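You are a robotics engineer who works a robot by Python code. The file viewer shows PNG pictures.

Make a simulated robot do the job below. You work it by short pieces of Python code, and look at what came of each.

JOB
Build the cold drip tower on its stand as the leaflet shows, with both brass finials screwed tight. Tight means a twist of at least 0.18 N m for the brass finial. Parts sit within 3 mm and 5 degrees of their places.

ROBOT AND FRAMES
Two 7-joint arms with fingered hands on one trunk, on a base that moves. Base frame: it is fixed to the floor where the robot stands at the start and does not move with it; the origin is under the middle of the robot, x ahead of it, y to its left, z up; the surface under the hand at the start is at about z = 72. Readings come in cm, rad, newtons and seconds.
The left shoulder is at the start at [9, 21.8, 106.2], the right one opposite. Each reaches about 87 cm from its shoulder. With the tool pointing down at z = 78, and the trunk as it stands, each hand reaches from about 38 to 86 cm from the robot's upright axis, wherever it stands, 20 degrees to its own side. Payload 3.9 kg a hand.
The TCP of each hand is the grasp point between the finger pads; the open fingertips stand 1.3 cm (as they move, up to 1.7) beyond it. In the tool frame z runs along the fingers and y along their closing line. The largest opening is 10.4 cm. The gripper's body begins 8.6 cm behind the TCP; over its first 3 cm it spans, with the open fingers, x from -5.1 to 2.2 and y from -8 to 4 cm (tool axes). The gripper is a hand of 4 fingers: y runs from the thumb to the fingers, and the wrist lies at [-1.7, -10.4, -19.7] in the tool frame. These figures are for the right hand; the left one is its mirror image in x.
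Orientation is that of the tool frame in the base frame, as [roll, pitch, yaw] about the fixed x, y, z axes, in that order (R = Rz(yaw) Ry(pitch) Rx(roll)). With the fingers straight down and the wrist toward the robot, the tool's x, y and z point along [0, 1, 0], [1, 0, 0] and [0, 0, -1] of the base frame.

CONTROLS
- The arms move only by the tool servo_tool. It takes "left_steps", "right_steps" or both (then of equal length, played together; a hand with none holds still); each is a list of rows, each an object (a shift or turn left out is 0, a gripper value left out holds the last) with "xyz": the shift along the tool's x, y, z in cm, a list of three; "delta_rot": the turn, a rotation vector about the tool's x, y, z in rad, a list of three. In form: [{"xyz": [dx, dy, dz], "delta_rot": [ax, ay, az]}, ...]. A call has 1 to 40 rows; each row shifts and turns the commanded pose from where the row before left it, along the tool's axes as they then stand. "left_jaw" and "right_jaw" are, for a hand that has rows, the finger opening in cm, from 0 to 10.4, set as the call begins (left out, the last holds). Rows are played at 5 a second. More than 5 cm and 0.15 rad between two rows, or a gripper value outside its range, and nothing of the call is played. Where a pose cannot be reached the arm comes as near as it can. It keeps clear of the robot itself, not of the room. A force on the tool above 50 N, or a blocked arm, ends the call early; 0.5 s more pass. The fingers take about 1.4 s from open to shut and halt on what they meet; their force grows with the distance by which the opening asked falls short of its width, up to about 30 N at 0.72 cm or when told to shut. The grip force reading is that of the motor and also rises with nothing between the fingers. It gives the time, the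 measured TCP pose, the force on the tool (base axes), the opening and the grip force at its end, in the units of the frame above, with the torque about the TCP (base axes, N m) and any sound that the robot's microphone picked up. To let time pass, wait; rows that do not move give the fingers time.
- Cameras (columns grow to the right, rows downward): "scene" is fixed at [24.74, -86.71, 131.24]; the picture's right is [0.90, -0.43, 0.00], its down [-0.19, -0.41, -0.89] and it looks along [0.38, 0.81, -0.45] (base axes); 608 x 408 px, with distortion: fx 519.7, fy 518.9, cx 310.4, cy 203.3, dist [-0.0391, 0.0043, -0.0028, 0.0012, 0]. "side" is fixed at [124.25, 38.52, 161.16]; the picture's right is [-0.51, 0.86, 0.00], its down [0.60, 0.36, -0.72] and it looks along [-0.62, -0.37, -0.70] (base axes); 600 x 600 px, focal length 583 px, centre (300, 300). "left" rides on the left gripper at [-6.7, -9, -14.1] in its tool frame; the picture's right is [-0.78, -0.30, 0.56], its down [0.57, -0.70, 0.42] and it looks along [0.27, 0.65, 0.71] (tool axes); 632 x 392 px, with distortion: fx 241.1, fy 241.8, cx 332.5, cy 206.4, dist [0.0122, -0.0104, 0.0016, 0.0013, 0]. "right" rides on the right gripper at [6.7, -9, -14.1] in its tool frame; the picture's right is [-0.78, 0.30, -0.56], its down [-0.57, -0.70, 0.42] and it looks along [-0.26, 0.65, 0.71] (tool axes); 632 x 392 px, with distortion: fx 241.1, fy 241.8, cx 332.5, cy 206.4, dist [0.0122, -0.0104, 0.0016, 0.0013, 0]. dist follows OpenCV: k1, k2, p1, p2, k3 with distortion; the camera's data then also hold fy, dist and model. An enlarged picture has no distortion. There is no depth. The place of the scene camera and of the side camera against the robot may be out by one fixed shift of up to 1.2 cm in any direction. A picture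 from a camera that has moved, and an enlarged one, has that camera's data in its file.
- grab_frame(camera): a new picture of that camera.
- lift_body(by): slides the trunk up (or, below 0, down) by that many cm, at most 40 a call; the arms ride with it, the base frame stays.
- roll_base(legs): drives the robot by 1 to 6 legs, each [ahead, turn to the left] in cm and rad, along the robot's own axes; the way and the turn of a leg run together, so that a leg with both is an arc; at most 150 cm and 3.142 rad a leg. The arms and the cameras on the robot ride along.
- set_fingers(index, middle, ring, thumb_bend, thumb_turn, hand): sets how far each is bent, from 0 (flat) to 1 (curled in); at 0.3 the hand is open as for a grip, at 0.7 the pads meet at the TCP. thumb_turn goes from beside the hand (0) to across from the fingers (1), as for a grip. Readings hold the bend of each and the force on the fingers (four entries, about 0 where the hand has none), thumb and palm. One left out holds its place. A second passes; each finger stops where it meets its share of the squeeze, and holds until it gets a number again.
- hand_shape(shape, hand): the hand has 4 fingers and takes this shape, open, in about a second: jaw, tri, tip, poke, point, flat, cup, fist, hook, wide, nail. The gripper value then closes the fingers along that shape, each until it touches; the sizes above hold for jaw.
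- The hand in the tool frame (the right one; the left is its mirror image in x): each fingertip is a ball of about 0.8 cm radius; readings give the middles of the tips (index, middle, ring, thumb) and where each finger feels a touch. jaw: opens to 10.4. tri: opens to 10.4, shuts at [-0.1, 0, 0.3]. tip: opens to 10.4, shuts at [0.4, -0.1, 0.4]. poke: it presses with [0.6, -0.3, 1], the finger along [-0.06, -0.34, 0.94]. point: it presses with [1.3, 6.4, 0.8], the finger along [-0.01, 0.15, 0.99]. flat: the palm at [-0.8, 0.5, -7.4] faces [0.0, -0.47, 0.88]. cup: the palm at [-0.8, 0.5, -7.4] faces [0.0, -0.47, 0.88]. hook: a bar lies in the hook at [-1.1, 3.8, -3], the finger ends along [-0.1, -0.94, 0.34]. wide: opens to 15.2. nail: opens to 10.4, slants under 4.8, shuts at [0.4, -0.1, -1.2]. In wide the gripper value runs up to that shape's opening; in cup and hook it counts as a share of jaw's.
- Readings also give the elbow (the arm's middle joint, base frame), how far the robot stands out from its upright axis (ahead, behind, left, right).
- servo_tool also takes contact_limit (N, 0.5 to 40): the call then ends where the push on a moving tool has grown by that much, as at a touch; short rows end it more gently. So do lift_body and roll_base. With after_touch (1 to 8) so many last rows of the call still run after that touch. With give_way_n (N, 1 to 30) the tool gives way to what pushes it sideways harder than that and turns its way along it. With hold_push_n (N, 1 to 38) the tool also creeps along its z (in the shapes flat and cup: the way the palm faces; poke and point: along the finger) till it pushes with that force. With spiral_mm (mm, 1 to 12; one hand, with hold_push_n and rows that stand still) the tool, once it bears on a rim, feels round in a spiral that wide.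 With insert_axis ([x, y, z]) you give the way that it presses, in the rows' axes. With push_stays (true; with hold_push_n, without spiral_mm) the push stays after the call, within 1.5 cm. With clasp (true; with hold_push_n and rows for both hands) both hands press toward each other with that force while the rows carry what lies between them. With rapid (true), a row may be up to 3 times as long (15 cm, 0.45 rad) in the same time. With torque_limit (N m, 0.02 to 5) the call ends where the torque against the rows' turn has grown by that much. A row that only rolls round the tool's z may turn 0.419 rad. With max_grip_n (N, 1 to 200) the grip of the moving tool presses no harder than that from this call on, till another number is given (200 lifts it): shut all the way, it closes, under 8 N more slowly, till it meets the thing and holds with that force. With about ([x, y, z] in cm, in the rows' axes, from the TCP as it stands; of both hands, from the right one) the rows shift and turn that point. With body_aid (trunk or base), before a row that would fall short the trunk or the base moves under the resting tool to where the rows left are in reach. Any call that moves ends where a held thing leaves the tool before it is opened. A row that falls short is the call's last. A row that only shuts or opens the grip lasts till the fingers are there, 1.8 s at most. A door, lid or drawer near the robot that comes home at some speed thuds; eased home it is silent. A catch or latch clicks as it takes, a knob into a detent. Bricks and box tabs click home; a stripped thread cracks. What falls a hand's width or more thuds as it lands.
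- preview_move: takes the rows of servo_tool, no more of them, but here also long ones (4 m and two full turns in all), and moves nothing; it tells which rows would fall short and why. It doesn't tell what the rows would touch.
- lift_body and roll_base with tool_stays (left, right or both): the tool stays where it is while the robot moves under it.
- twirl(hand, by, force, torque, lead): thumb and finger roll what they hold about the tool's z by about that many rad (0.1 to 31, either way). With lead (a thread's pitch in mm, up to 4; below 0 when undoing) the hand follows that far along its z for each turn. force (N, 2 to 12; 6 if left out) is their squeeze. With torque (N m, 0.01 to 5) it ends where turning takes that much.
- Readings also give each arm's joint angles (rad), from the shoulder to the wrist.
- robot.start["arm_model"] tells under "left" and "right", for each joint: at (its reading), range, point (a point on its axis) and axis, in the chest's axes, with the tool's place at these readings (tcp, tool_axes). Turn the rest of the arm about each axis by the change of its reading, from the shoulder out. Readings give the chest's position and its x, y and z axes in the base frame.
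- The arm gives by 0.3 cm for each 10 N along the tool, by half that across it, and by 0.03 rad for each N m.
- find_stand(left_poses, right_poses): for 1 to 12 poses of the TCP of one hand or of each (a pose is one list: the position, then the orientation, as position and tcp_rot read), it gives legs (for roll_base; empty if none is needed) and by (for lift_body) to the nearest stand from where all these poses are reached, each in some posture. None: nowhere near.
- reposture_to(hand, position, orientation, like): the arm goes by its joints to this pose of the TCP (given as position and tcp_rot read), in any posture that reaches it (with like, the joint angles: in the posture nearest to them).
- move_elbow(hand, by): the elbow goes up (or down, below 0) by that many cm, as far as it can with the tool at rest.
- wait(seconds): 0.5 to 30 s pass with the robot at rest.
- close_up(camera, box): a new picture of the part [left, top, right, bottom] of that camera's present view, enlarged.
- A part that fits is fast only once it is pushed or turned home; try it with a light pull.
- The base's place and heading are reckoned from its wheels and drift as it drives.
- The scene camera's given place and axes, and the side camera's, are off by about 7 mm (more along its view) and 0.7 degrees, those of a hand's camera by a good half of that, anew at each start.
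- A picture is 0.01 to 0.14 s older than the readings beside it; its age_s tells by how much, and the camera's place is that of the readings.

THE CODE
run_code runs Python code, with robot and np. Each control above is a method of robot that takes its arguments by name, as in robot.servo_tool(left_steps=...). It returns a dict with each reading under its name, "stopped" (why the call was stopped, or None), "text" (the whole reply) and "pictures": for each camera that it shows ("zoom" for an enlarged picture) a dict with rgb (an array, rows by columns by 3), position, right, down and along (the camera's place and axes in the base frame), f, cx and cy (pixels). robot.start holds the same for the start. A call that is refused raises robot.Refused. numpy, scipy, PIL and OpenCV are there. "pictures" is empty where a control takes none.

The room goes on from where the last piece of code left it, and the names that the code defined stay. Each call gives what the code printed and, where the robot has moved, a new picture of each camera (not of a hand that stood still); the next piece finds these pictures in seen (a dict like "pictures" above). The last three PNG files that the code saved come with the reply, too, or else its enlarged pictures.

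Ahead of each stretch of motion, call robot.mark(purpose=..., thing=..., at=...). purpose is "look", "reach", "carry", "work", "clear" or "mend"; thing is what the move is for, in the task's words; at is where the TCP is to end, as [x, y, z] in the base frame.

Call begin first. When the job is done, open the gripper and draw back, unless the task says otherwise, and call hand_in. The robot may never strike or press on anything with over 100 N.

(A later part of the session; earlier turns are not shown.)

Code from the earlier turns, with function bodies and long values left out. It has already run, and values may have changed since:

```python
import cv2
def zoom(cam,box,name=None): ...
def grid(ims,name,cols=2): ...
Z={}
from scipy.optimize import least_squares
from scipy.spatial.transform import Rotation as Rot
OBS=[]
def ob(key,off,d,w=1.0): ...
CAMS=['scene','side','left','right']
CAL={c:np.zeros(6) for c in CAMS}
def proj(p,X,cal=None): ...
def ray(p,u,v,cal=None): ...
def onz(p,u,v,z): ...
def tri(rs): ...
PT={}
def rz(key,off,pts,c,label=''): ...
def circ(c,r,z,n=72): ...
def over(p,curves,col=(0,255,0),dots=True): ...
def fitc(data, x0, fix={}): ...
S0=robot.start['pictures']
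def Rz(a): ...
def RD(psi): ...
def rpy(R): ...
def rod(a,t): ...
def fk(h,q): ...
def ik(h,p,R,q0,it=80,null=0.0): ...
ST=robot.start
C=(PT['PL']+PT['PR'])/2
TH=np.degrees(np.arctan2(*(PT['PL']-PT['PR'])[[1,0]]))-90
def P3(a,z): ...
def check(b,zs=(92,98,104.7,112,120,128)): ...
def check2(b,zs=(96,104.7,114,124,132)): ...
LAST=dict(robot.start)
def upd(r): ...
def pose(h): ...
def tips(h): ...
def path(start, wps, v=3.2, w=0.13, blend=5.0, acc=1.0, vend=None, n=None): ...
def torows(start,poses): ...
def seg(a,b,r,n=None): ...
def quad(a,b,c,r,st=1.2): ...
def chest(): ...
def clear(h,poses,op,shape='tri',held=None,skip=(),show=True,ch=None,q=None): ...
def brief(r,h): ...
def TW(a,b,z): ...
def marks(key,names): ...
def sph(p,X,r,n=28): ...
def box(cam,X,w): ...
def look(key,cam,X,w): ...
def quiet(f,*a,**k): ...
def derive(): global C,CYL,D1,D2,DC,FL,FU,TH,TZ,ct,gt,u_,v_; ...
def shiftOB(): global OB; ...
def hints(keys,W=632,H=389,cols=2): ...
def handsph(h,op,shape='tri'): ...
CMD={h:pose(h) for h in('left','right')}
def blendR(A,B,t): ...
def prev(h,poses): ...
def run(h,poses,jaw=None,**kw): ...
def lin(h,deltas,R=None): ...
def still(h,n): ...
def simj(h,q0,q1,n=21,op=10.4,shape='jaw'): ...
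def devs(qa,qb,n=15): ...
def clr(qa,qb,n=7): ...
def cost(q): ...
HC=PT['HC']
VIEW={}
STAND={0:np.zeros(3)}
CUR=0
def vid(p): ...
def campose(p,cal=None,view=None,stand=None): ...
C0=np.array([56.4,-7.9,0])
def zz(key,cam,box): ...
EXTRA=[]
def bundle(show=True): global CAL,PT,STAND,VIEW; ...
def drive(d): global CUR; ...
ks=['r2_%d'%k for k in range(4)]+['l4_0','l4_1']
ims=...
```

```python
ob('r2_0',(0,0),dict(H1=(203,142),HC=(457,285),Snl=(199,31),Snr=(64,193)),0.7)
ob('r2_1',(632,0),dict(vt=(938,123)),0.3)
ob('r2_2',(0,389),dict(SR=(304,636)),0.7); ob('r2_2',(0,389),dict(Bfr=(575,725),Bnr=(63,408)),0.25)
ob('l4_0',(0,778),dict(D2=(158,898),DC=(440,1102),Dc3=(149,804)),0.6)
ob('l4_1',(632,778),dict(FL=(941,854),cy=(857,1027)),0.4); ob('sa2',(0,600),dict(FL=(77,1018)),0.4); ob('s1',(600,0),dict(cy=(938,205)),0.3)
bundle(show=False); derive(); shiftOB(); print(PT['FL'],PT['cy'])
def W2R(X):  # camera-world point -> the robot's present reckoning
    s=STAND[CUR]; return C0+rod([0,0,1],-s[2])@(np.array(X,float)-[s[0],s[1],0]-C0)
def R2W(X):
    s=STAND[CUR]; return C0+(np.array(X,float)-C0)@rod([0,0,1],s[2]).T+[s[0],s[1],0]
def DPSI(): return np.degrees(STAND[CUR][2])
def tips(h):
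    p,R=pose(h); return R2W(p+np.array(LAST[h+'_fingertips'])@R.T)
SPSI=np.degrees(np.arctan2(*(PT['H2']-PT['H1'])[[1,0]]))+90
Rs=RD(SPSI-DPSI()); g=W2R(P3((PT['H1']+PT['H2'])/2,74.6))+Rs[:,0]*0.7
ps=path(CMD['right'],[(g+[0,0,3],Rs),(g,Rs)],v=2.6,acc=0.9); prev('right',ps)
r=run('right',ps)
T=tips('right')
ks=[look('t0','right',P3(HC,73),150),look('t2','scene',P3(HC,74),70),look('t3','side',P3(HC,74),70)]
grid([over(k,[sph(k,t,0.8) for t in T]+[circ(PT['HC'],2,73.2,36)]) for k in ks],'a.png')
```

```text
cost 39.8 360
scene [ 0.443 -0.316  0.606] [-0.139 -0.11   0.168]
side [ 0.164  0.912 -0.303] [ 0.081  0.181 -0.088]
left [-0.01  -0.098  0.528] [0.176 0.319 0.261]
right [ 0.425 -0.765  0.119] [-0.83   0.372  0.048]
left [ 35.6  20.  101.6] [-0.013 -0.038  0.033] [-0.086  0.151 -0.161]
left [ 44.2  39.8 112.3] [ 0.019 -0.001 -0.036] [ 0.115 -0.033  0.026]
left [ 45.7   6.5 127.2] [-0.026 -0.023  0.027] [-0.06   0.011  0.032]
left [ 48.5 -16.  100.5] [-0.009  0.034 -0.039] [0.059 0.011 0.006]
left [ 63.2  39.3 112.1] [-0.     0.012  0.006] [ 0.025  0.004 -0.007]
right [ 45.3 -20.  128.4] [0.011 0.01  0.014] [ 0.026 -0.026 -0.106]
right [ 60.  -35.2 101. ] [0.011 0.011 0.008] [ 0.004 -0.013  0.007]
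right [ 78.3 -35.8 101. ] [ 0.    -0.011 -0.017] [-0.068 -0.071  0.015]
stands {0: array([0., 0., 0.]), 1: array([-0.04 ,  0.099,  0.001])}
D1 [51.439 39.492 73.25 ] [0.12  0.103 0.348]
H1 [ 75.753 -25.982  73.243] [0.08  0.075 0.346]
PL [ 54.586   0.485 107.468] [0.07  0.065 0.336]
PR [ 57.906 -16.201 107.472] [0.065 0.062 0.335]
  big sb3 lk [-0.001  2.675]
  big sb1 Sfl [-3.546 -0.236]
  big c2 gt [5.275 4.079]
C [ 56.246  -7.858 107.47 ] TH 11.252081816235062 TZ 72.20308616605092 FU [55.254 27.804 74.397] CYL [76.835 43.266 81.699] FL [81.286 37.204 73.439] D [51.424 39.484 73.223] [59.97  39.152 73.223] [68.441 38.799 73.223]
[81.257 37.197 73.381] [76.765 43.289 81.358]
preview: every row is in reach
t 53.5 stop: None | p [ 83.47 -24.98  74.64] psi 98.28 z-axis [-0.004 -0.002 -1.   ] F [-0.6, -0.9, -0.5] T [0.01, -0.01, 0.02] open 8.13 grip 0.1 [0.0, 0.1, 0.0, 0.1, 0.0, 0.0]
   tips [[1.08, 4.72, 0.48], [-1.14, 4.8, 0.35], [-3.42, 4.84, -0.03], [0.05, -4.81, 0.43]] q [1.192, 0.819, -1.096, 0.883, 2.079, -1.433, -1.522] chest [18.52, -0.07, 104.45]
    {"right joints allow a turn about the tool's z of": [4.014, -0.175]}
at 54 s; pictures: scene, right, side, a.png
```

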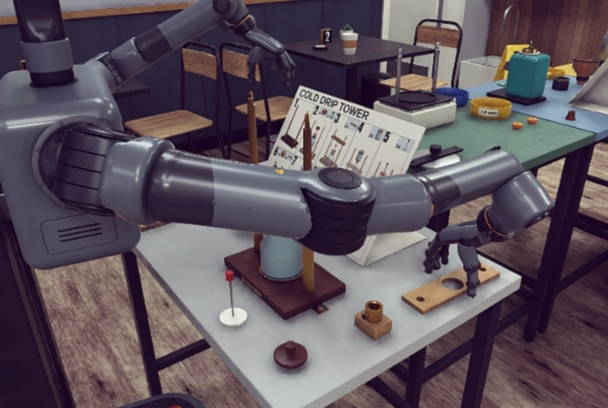

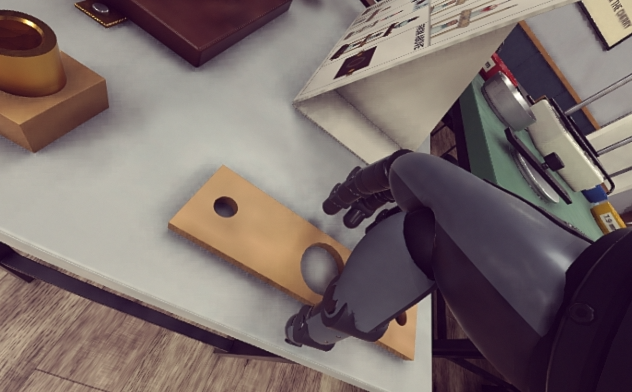

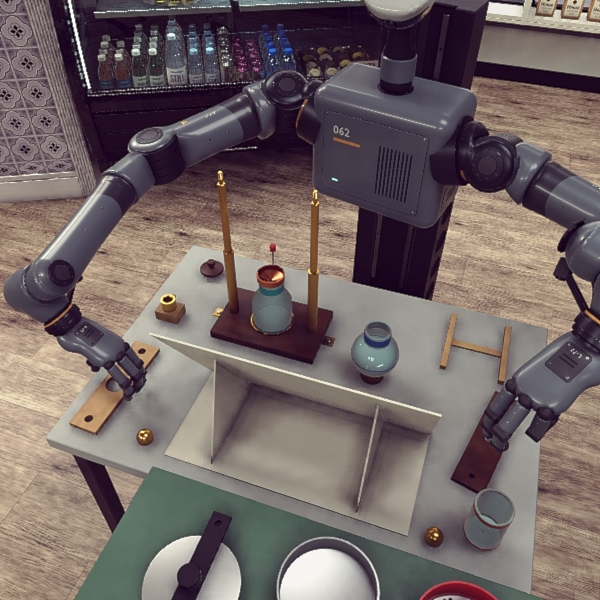

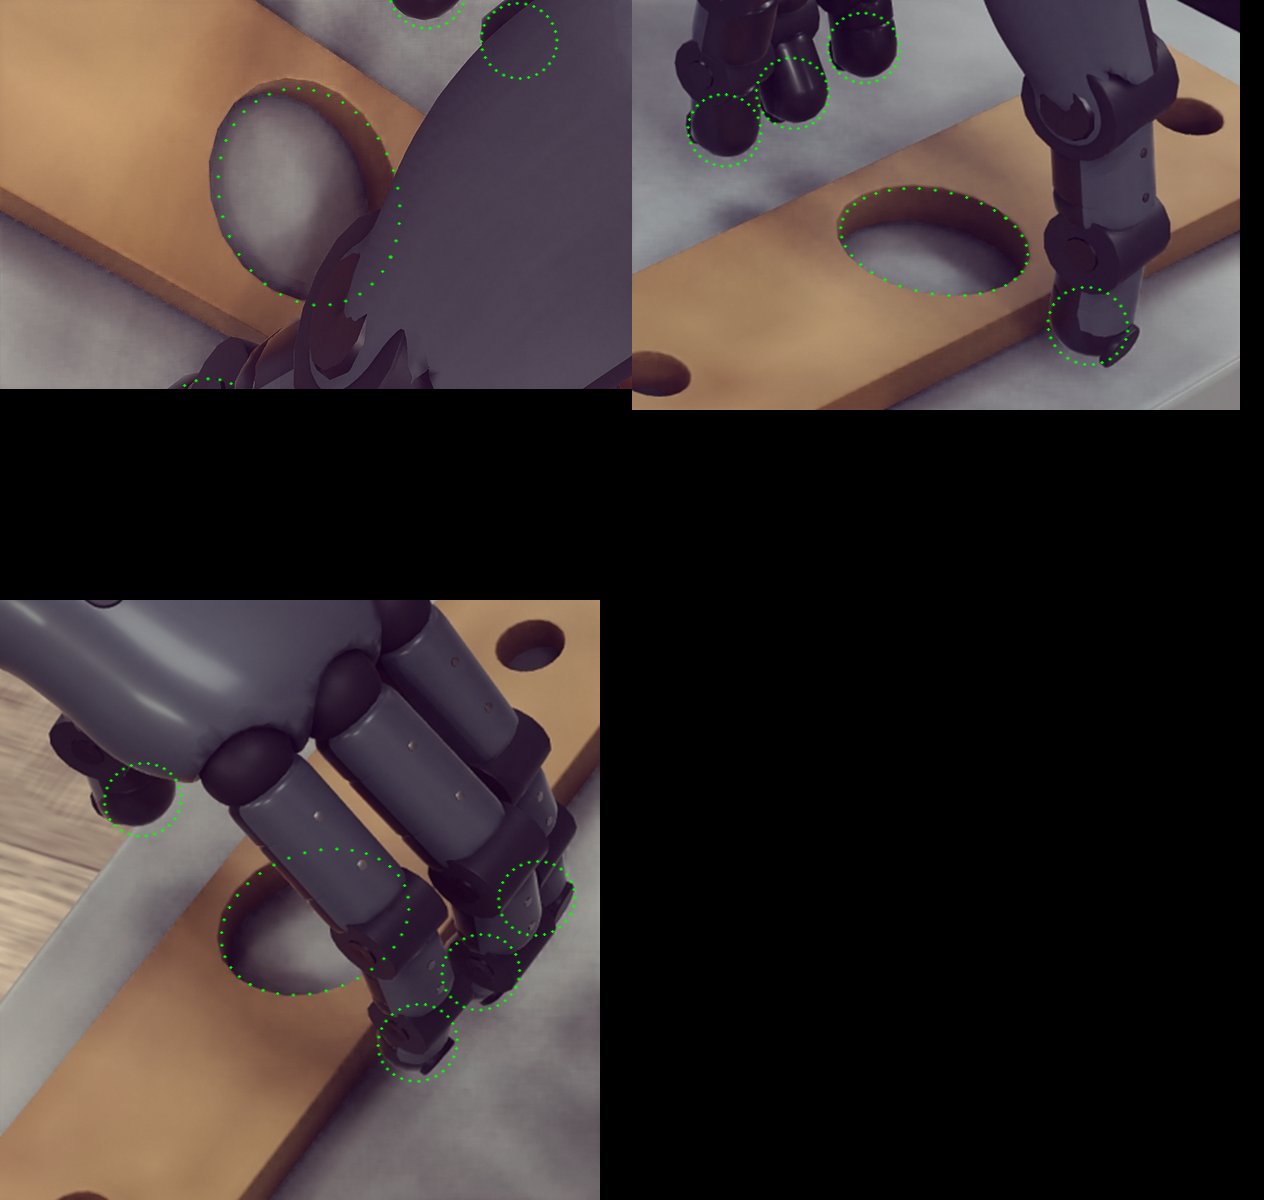

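```python
r=run('right',lin('right',[[0,0.1,-0.3]]+[[0,0,-0.3]]+[[0,0,-0.15]]*8),jaw=6.9,contact_limit=2.5)
zt=pose('right')[0][2]
```

```text
t 56.1 stop: stopped in row 10 (right hand): the force on the tool changed by as much as was asked; the commanded pose now lies on the row's line, as far along as the tool got | p [ 83.47 -24.86  73.32] psi 98.28 z-axis [-0.004 -0.001 -1.   ] F [0.3, 0.7, 0.8] T [0.03, -0.01, 0.01] open 7.21 grip 0.0 [0.0, 1.0, 0.1, 0.0, 0.0, 0.1]
   tips [[1.13, 4.18, 0.39], [-1.04, 4.24, 0.36], [-3.32, 4.3, 0.04], [0.0, -4.32, 0.38]] q [1.176, 0.798, -1.091, 0.857, 2.068, -1.424, -1.541] chest [18.51, -0.05, 104.44]
    {'right_touch': [None, [-1.31, 4.23, 1.28], None, None], "right joints allow a turn about the tool's z of": [1.047, -0.175], 'stopped in row 10 (right hand)': "the force on the tool changed by as much as was asked; the commanded pose now lies on the row's line, as far along as the tool got"}
at 56 s; pictures: scene, right, side
```

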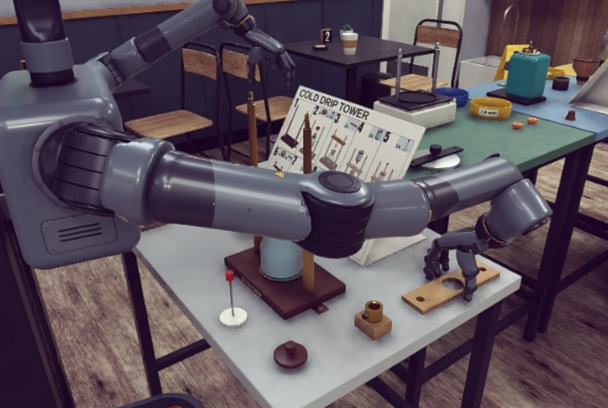

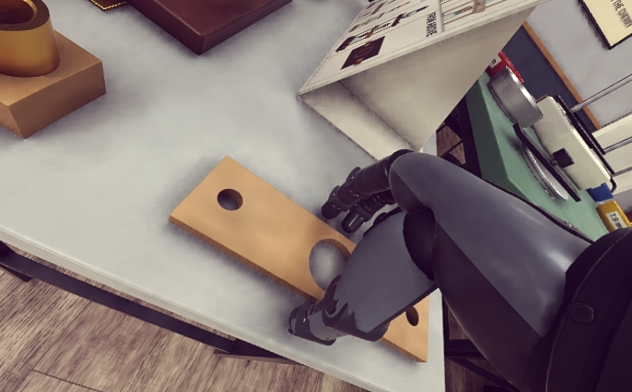

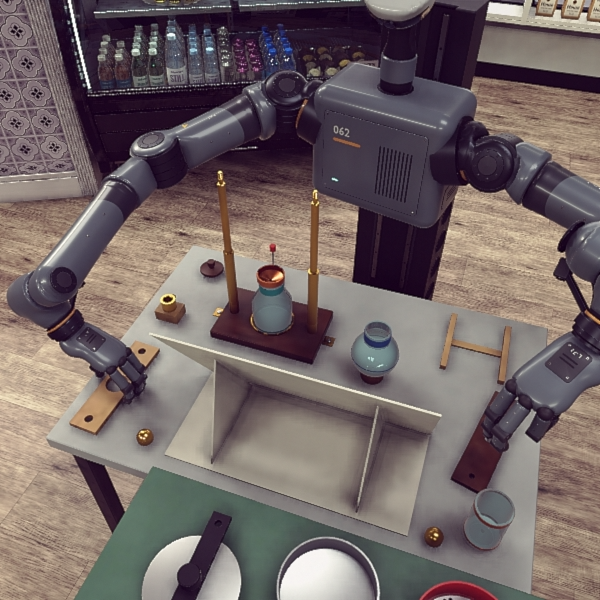

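```python
r=run('right',still('right',4),jaw=0,max_grip_n=22)
T=tips('right')
ks=[look('t0','right',P3(HC,73),150),look('t2','scene',P3(HC,73.5),60),look('t3','side',P3(HC,73.5),60)]
grid([Z[k]['rgb'] for k in ks],'a.png')
```

```text
t 58.1 stop: None | p [ 83.47 -24.84  73.3 ] psi 98.28 z-axis [-0.004 -0.002 -1.   ] F [0.3, 0.9, 0.6] T [-0.01, 0.0, 0.02] open 4.83 grip 22.1 [12.4, 7.0, 1.9, 0.0, 20.6, 0.0]
   tips [[0.94, 3.03, 0.4], [-1.1, 3.03, 0.42], [-3.24, 2.98, -0.01], [0.01, -3.72, 0.25]] q [1.176, 0.798, -1.091, 0.857, 2.066, -1.424, -1.541] chest [18.51, -0.05, 104.44]
    {'left_mean force': [0.02, 0.14, 0.1], 'right_mean force': [0.05, 0.32, 0.9], 'right_touch': [[0.94, 2.44, 0.44], [-1.14, 2.57, 0.39], [-3.2, 2.53, 0.24], [0.05, -3.08, 0.29]], "right joints allow a turn about the tool's z of": [1.047, -0.175]}
at 58 s; pictures: scene, right, side, a.png
```

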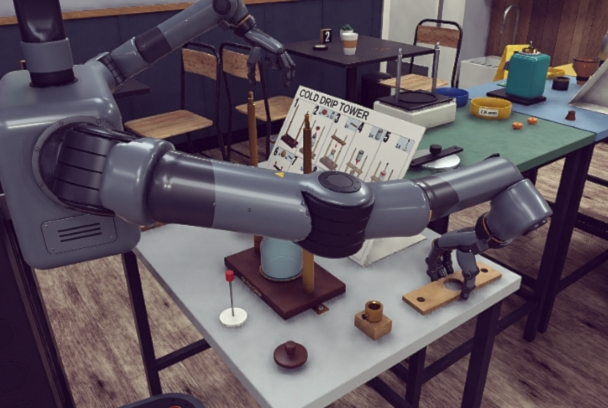

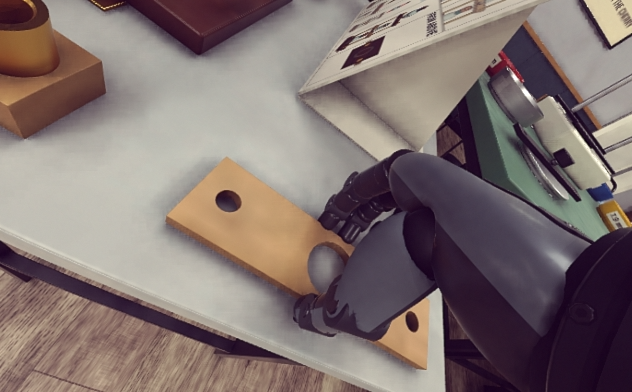

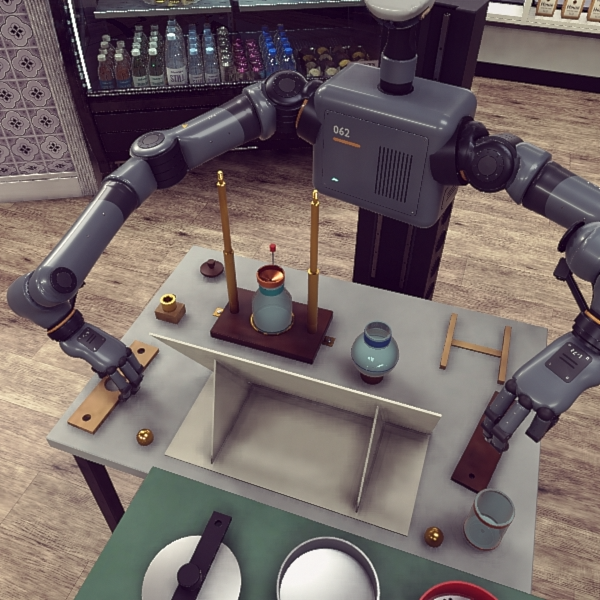

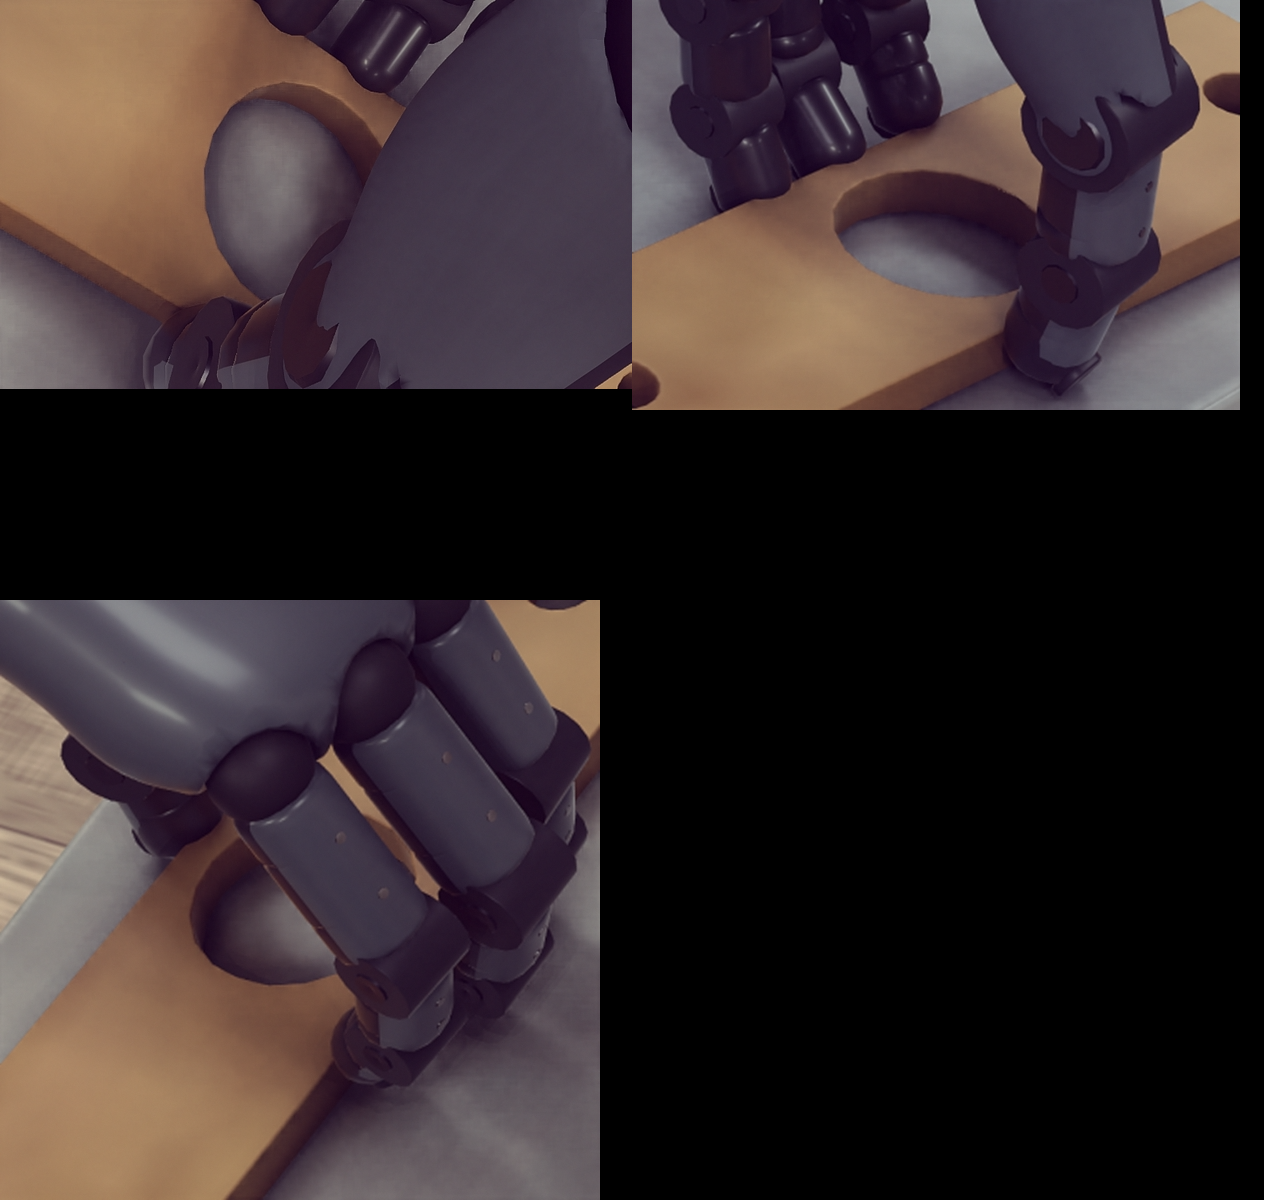

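```python
zz('g0','right',[160,150,290,250]); zz('g0b','right',[380,295,450,375])
robot.mark(purpose='carry',thing='light wooden shelf',at=TW(0.3,0.7,91.3).tolist())
r=run('right',lin('right',[[0,0,0.3],[0,0,0.6],[0,0,0.7],[0,0,0.4]]))
zz('g1','right',[160,150,290,250]); zz('g1b','right',[380,295,450,375])
r=upd(robot.wait(seconds=1.0)); brief(r,'right')
zz('g2','right',[160,150,290,250]); zz('g2b','right',[380,295,450,375])
grid([Z[k]['rgb'] for k in('g0','g0b','g1','g1b','g2','g2b')],'a.png')
```

```text
t 59.3 stop: None | p [ 83.22 -24.83  75.03] psi 98.80 z-axis [-0.004 -0.003 -1.   ] F [0.4, -0.4, 0.0] T [0.0, -0.01, -0.01] open 4.71 grip 21.8 [12.9, 7.2, 1.4, 0.0, 21.2, 0.0]
   tips [[0.91, 2.87, 0.4], [-1.1, 3.03, 0.42], [-3.22, 2.95, -0.01], [-0.07, -3.7, 0.27]] q [1.19, 0.827, -1.08, 0.904, 2.068, -1.443, -1.511] chest [18.52, -0.06, 104.44]
    {'right_touch': [[0.92, 2.55, 0.41], [-1.09, 2.46, 0.42], [-3.18, 2.43, 0.44], [-0.14, -3.11, 0.33]], "right joints allow a turn about the tool's z of": [4.014, -0.175]}
t 60.3 stop: None | p [ 83.24 -24.82  75.01] psi 98.80 z-axis [-0.004 -0.003 -1.   ] F [-0.3, 0.3, -0.2] T [0.04, 0.06, 0.0] open 4.62 grip 22.1 [14.1, 7.3, 1.3, 0.0, 22.4, 0.0]
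   tips [[0.98, 2.94, 0.39], [-1.1, 3.03, 0.42], [-3.19, 2.75, 0.05], [-0.03, -3.65, 0.29]] q [1.19, 0.826, -1.08, 0.902, 2.068, -1.443, -1.511] chest [18.53, -0.06, 104.45]
    {'left_mean force': [0.16, 0.01, -0.1], 'right_mean force': [0.29, -0.09, -0.73], 'right_touch': [[0.99, 2.48, 0.36], [-1.11, 2.51, 0.37], [-3.2, 2.51, 0.52], [-0.04, -3.07, 0.23]]}
at 60 s; pictures: scene, right, side, a.png
```

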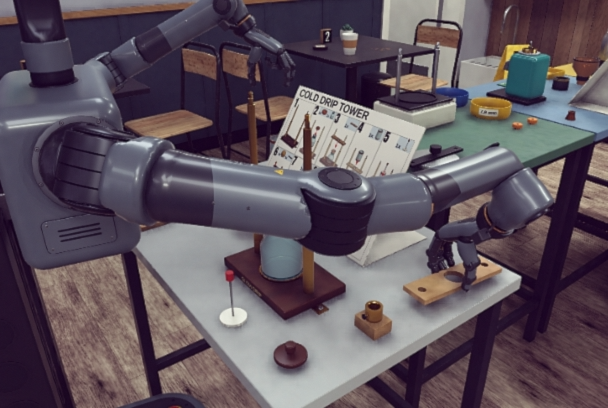

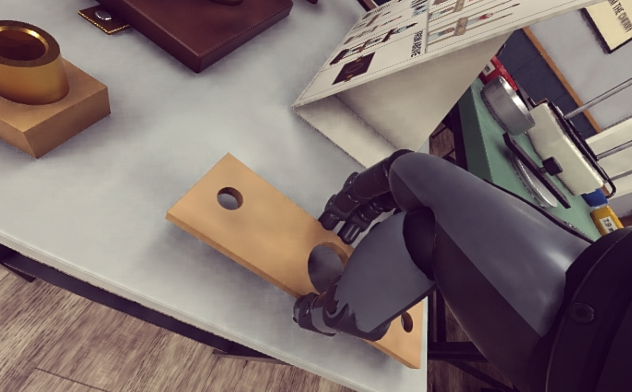

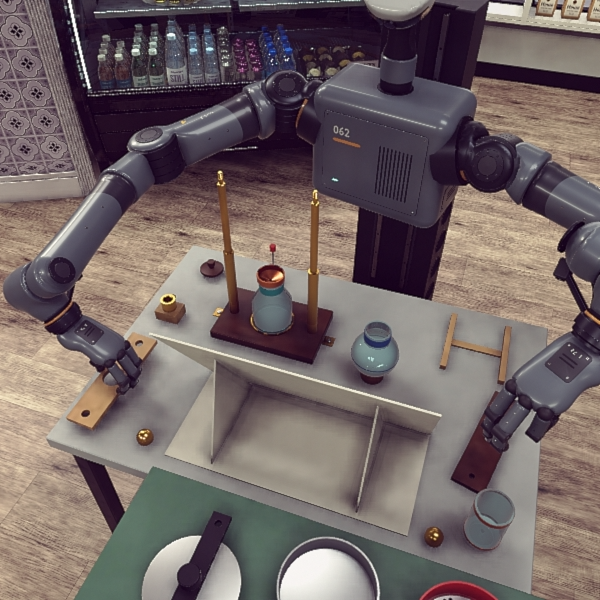

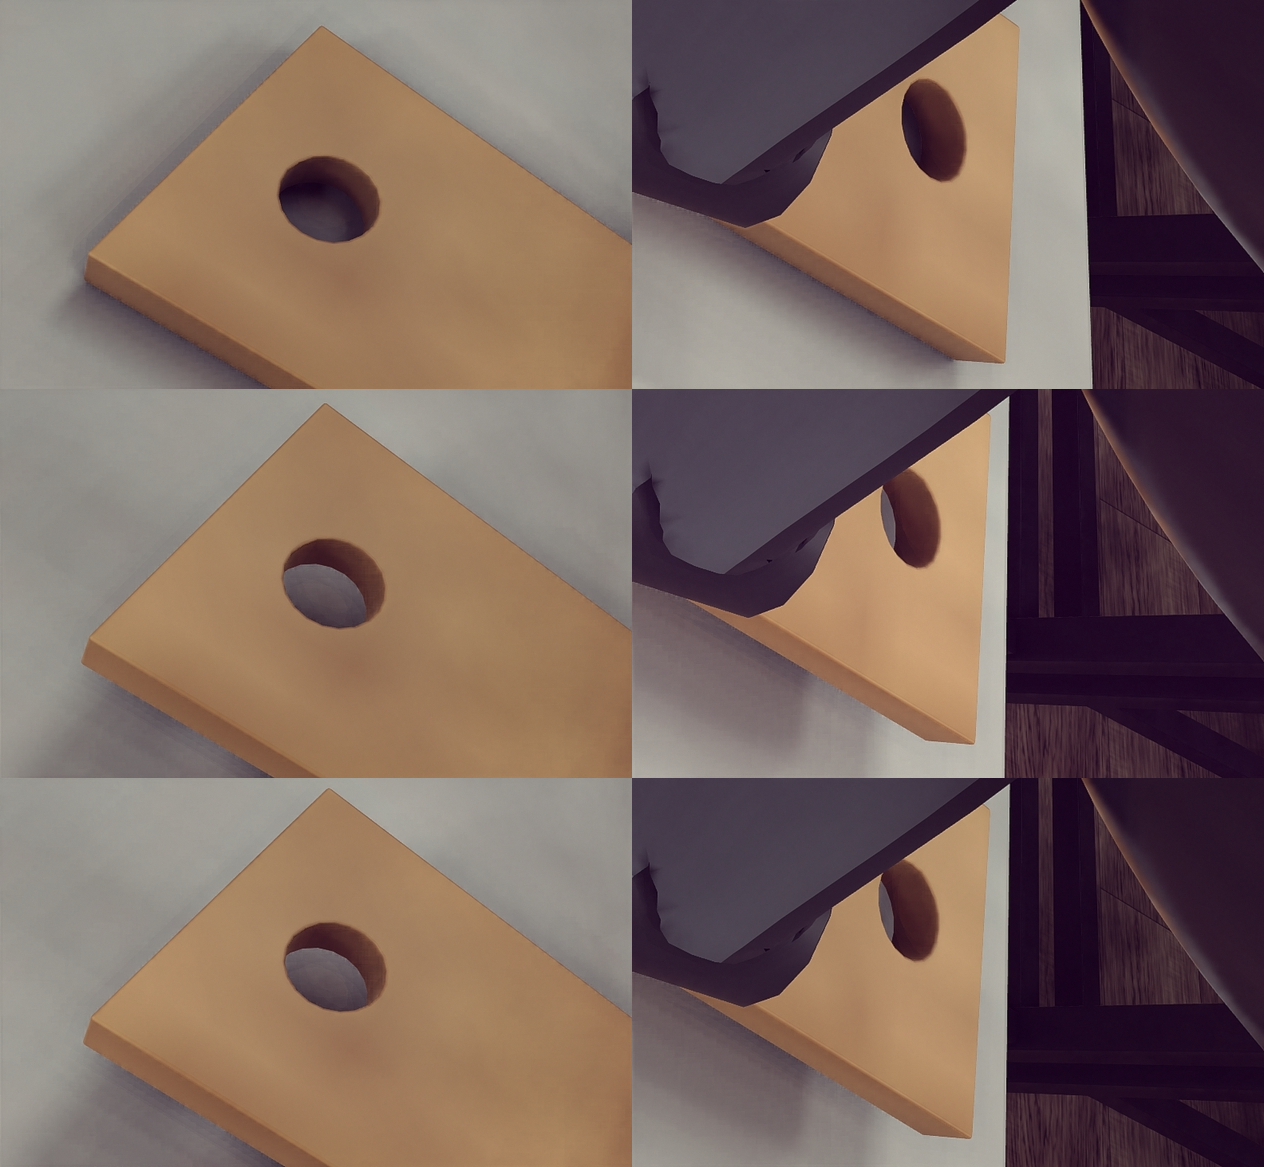

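```python
# plate model in its own frame: x along the tool's x, y along the closing line, z down, origin at the middle of the top face
PM=dict(H1=[8.5,0,0],H2=[-8.5,0,0],nl=[10.5,2.77,0],nr=[10.5,-2.77,0],fl=[-10.5,2.77,0],fr=[-10.5,-2.77,0],nrb=[10.5,-2.77,1],frb=[-10.5,-2.77,1],nlb=[10.5,2.77,1],flb=[-10.5,2.77,1],HC=[0,0,0])
def toolcam(p):
    # the camera's pose in the tool frame, from its nominal mount and the calibration
    h=p['cam']; ref=S0[h]; Rt=Rot.from_euler('xyz',ST[h+'_tcp_rot']).as_matrix(); pt=np.array(ST[h+'_position'])
    q=dict(ref); q['stand']=0; o,R=campose(q,view={})
    return Rt.T@(o-pt),Rt.T@R
def fitplate(data,x0=(-0.7,-0.3,0.25,0,0,0),PMm=None):
    PMm=PMm or PM
    def res(x):
        Rp=Rot.from_rotvec(x[3:]).as_matrix(); r=[]
        for k,off,d in data:
            p=Z[k]; o,R=toolcam(p)
            for n,(u,v) in d.items():
                q=(Rp@PMm[n]+x[:3]-o)@R; r+=list(q[:2]/q[2]*p['f']+[p['cx'],p['cy']]-[u-off[0]+.5,v-off[1]+.5])
        return r
    s=least_squares(res,x0); print('centre',s.x[:3],'rot deg',np.degrees(s.x[3:]),'rms',np.sqrt(np.mean(s.fun**2)).round(2)); return s.x
a0=fitplate([('g0',(0,0),dict(H1=(329,199),nl=(321,26),nr=(89,253))),('g0b',(632,0),dict(H2=(934,130),fl=(1019,27),fr=(1005,362)))])
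a1=fitplate([('g1',(0,389),dict(H1=(333,583),nl=(325,403),nr=(88,638))),('g1b',(632,389),dict(H2=(911,518),fl=(991,415),fr=(974,744)))])
a2=fitplate([('g2',(0,778),dict(H1=(335,967),nl=(328,788),nr=(91,1019))),('g2b',(632,778),dict(H2=(908,910),fl=(990,808),fr=(972,1138)))])
```

```text
centre [-0.763 -0.313  0.118] rot deg [ 0.26  -0.344  0.608] rms 0.78
centre [-0.788 -0.345  0.167] rot deg [ 0.053  2.815 -0.023] rms 0.95
centre [-0.764 -0.333  0.166] rot deg [0.276 2.896 0.476] rms 0.9
at 60 s; pictures: none, as the robot has not moved
```

```python
EXTRA.append(lambda P,cal:(P['H1'][2]-73.05)/0.06)
bundle(show=False); derive(); shiftOB()
a2=fitplate([('g2',(0,778),dict(H1=(335,967),nl=(328,788),nr=(91,1019))),('g2b',(632,778),dict(H2=(908,910),fl=(990,808),fr=(972,1138)))])
def toolfor(a,Xw,psi):
    Rt=RD(psi-DPSI())@Rot.from_rotvec(a[3:]).as_matrix().T
    return W2R(Xw)-Rt@a[:3],Rt
plate=np.array([[x,y,0.5,0.75] for x in np.linspace(-10,10,15) for y in(-2.2,0,2.2)]); 
def heldplate(a): return np.c_[plate[:,:3]@Rot.from_rotvec(a[3:]).as_matrix().T+a[:3],plate[:,3]]
pe,Re=toolfor(a2,P3(C,111.2)+[18.2,0,0],TH)
p0=CMD['right'][0]
ps=path(CMD['right'],[(p0+[-1,0,9],None),([77,-21,103],RD(55)),(pe+[0,-3,0],Re),(pe,Re)],v=3.2,w=0.11,blend=7)
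q=clear('right',ps,5.5,shape='jaw',held=heldplate(a2)); prev('right',ps)
cp,cR=chest()
for d in(0,6,12,18): clear('right',[(pe-[d,0,0],Re)],5.5,shape='jaw',held=heldplate(a2),ch=(cp-[d,0,0],cR),q=q)
```

```text
cost 39.9 361
scene [ 0.44  -0.162  0.668] [-0.145 -0.109  0.17 ]
side [ 0.161  1.046 -0.198] [ 0.083  0.183 -0.087]
left [ 0.084 -0.023  0.652] [0.17  0.325 0.264]
right [ 0.327 -0.687  0.242] [-0.834  0.369  0.05 ]
left [ 35.6  20.  101.6] [-0.015 -0.037  0.032] [-0.088  0.155 -0.163]
left [ 44.2  39.8 112.3] [ 0.019  0.001 -0.036] [ 0.12  -0.034  0.028]
left [ 45.7   6.5 127.2] [-0.025 -0.023  0.027] [-0.06   0.005  0.032]
left [ 48.5 -16.  100.5] [-0.009  0.032 -0.041] [0.057 0.011 0.004]
left [ 63.2  39.3 112.1] [-0.     0.013  0.006] [ 0.028  0.004 -0.007]
right [ 45.3 -20.  128.4] [0.013 0.009 0.015] [ 0.024 -0.029 -0.108]
right [ 60.  -35.2 101. ] [0.01  0.011 0.006] [ 0.004 -0.011  0.007]
right [ 78.3 -35.8 101. ] [ 0.    -0.012 -0.019] [-0.07  -0.073  0.016]
stands {0: array([0., 0., 0.]), 1: array([-0.037,  0.101,  0.001])}
D1 [51.437 39.501 73.063] [0.12  0.101 0.076]
H1 [ 75.755 -25.987  73.056] [0.079 0.074 0.06 ]
PL [ 54.586   0.487 107.29 ] [0.07  0.065 0.092]
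PR [ 57.905 -16.203 107.294] [0.065 0.062 0.091]
  big sb3 lk [0.007 2.669]
  big sb1 Sfl [-3.54  -0.232]
  big c2 gt [5.267 4.045]
C [ 56.245  -7.858 107.292] TH 11.248961287656314 TZ 72.01552133572362 FU [55.253 27.81  74.209] CYL [76.839 43.275 81.51 ] FL [81.292 37.211 73.253] D [51.422 39.493 73.036] [59.97  39.161 73.036] [68.443 38.808 73.036]
centre [-0.765 -0.339  0.342] rot deg [0.28  2.898 0.478] rms 0.9
21 rows; near: {} | joint margin 0.48 err 0.00 arm low 89 q [ 1.832  1.135 -1.141  1.929  1.511 -1.489  1.012]
preview: every row is in reach
1 rows; near: {} | joint margin 0.53 err 0.00 arm low 100 q [ 1.852  1.141 -1.165  1.93   1.522 -1.475  1.013]
1 rows; near: {} | joint margin 0.53 err 0.00 arm low 100 q [ 1.852  1.141 -1.165  1.93   1.522 -1.475  1.013]
1 rows; near: {} | joint margin 0.53 err 0.00 arm low 100 q [ 1.852  1.141 -1.165  1.93   1.522 -1.475  1.013]
1 rows; near: {('held', 'PL'): (2.5, 0), ('held', 'PR'): (2.5, 0)} | joint margin 0.53 err 0.00 arm low 100 q [ 1.852  1.141 -1.165  1.93   1.522 -1.475  1.013]
at 60 s; pictures: scene, side
```

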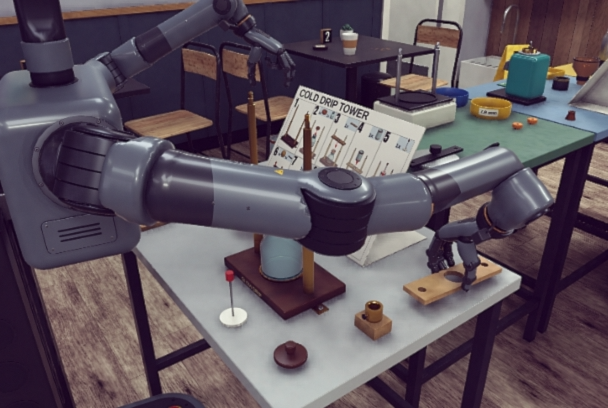

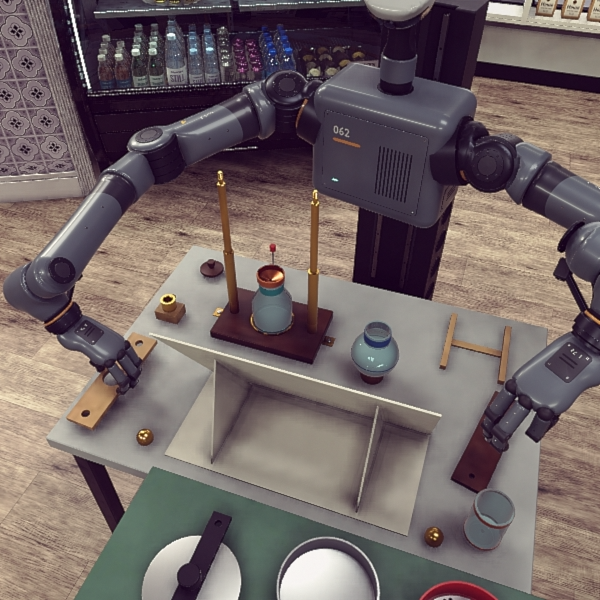

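```python
r=run('right',ps); print(r['right_elbow'])
zz('g1','right',[160,150,290,250]); zz('g1b','right',[380,295,450,375])
grid([Z[k]['rgb'] for k in('g1','g1b')],'a.png')
```

```text
t 64.9 stop: None | p [ 74.68  -7.09 111.5 ] psi 12.06 z-axis [ 0.016 -0.048 -0.999] F [-0.5, 0.0, -0.6] T [-0.03, -0.03, 0.02] open 4.6 grip 22.0 [14.1, 7.1, 0.8, 0.0, 22.1, 0.0]
   tips [[0.98, 2.94, 0.39], [-1.1, 3.03, 0.42], [-3.26, 2.6, 0.16], [-0.03, -3.65, 0.29]] q [1.845, 1.141, -1.161, 1.932, 1.518, -1.473, 1.009] chest [18.39, -0.09, 104.71]
    {'right_touch': [[1.04, 2.47, 0.44], [-1.15, 2.45, 0.54], [-3.1, 2.43, 0.69], [-0.05, -3.13, 0.29]], "right joints allow a turn about the tool's z of": [2.094, -2.094]}
[47.2, -38.36, 119.69]
at 65 s; pictures: scene, right, side, a.png
```

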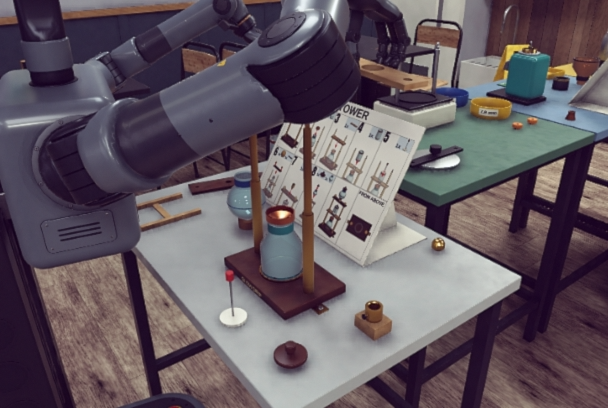

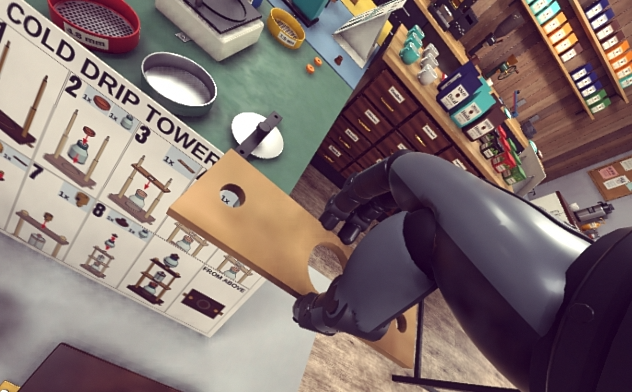

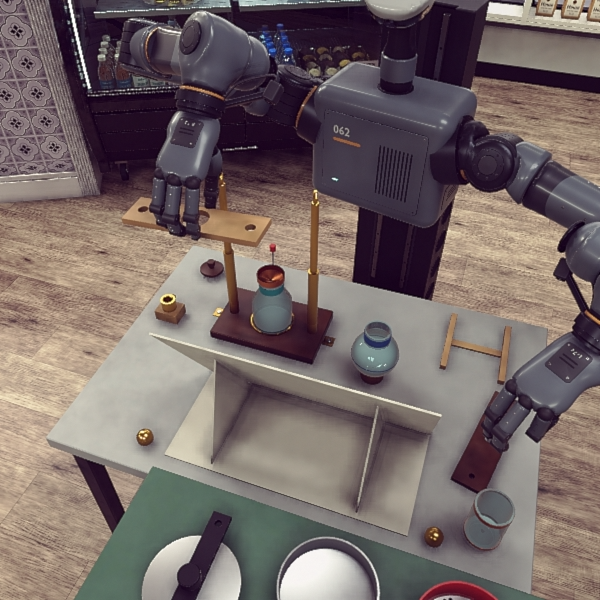

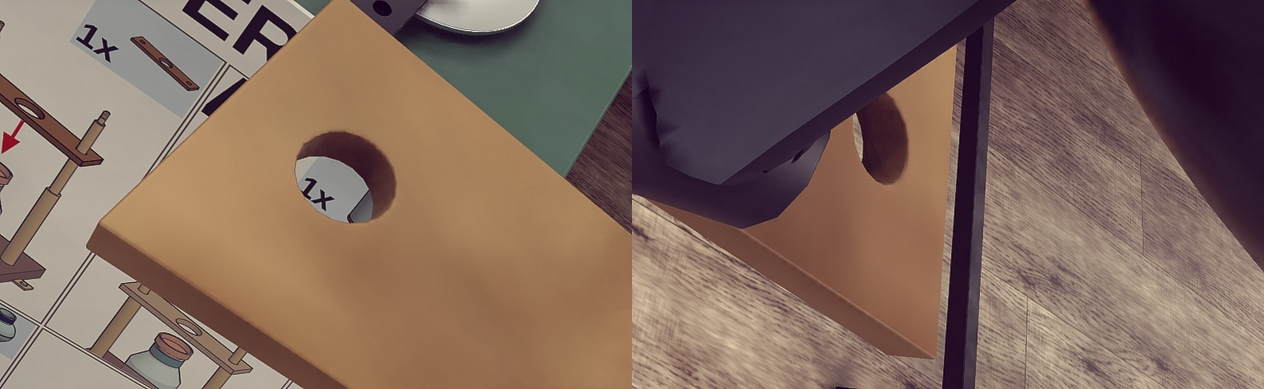

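```python
a3=fitplate([('g1',(0,0),dict(H1=(345,177),nr=(101,222))),('g1b',(632,0),dict(fr=(936,357),H2=(880,137),frb=(888,353)))],x0=a2)
def pl(a,n): return Rot.from_rotvec(a[3:]).as_matrix()@PM[n]+a[:3]
for a in(a2,a3):
    Rp=Rot.from_rotvec(a[3:]).as_matrix()
    print([ (Rp.T@(np.array(t)-a[:3])).round(2).tolist() for t in LAST['right_fingertips']])
print(LAST['right_bend'])
p,R=pose('right')
ks=[look('t2','scene',p,130),look('t3','side',p,170)]
grid([over(k,[R2W(np.array([pl(a3,n) for n in('H1','H2','nl','nr','fl','fr')])@R.T+p)]) for k in ks],'a.png')
```

```text
centre [-0.75  -0.285  0.518] rot deg [0.964 5.594 0.99 ] rms 1.52
[[1.77, 3.26, 0.12], [-0.31, 3.37, 0.04], [-2.46, 2.96, -0.32], [0.71, -3.32, 0.0]]
[[1.79, 3.19, -0.01], [-0.28, 3.32, -0.19], [-2.41, 2.92, -0.65], [0.68, -3.38, -0.1]]
[0.53, 0.53, 0.56, 0.52, 1.0]
at 65 s; pictures: a.png
```

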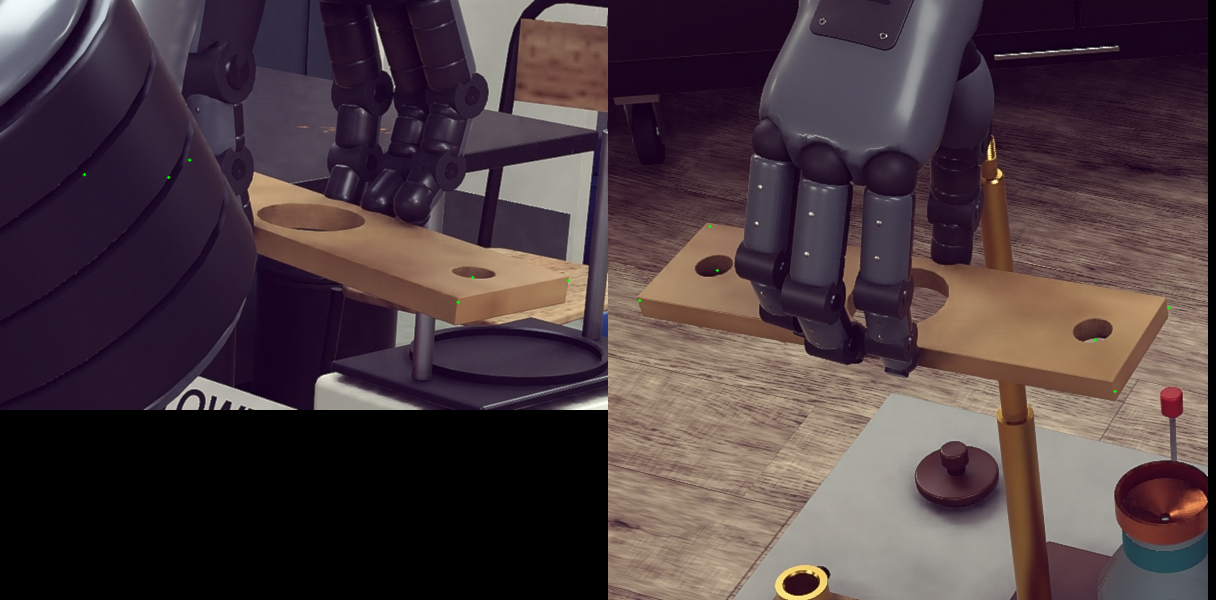

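```python
def drive(d):
    global CUR
    b0=np.array(LAST['robot x, y, heading']); old={h:pose(h) for h in CMD}
    r=upd(robot.roll_base(legs=[[d,0]])); brief(r,'right'); print('base',b0,r['robot x, y, heading'])
    dps=np.mean([Rot.from_matrix(pose(h)[1]@old[h][1].T).as_rotvec()[2] for h in CMD])
    for h in CMD: CMD[h]=(pose(h)[0],blendR(rod([0,0,1],dps)@CMD[h][1],pose(h)[1],0.3))
    STAND[CUR+1]=STAND[CUR].copy(); CUR+=1
    return r
r=drive(-18.3)
p,R=pose('right')
ks=['p0','p1','p2','p3','p4','p5']
zz('p0','right',[160,135,310,245]); zz('p1','right',[365,280,455,385])
look('p2','scene',P3(PT['PL'],108.5),70); look('p3','scene',P3(PT['PR'],108.5),70)
look('p4','side',P3(PT['PL'],108.5),70); look('p5','side',P3(PT['PR'],108.5),70)
grid([Z[k]['rgb'] for k in ks[:4]],'a.png'); grid([Z[k]['rgb'] for k in ks[4:]],'b.png')
```

```text
t 66.8 stop: None | p [ 56.38  -7.12 111.79] psi 11.54 z-axis [ 0.014 -0.046 -0.999] F [0.2, -0.8, -1.5] T [-0.03, -0.03, -0.01] open 4.59 grip 22.1 [14.1, 6.9, 1.3, 0.1, 22.2, 0.0]
   tips [[0.98, 2.94, 0.39], [-1.1, 3.03, 0.42], [-3.26, 2.6, 0.16], [-0.03, -3.65, 0.29]] q [1.845, 1.141, -1.161, 1.934, 1.517, -1.475, 1.018] chest [0.28, 0.18, 104.67]
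    {'right_touch': [[1.02, 2.5, 0.41], [-1.12, 2.56, 0.42], [-3.32, 2.38, 0.8], [0.01, -3.08, 0.31]]}
base [18.86  0.49 -0.01] [0.49, 0.39, -0.01]
at 67 s; pictures: scene, right, left, side, a.png, b.png
```

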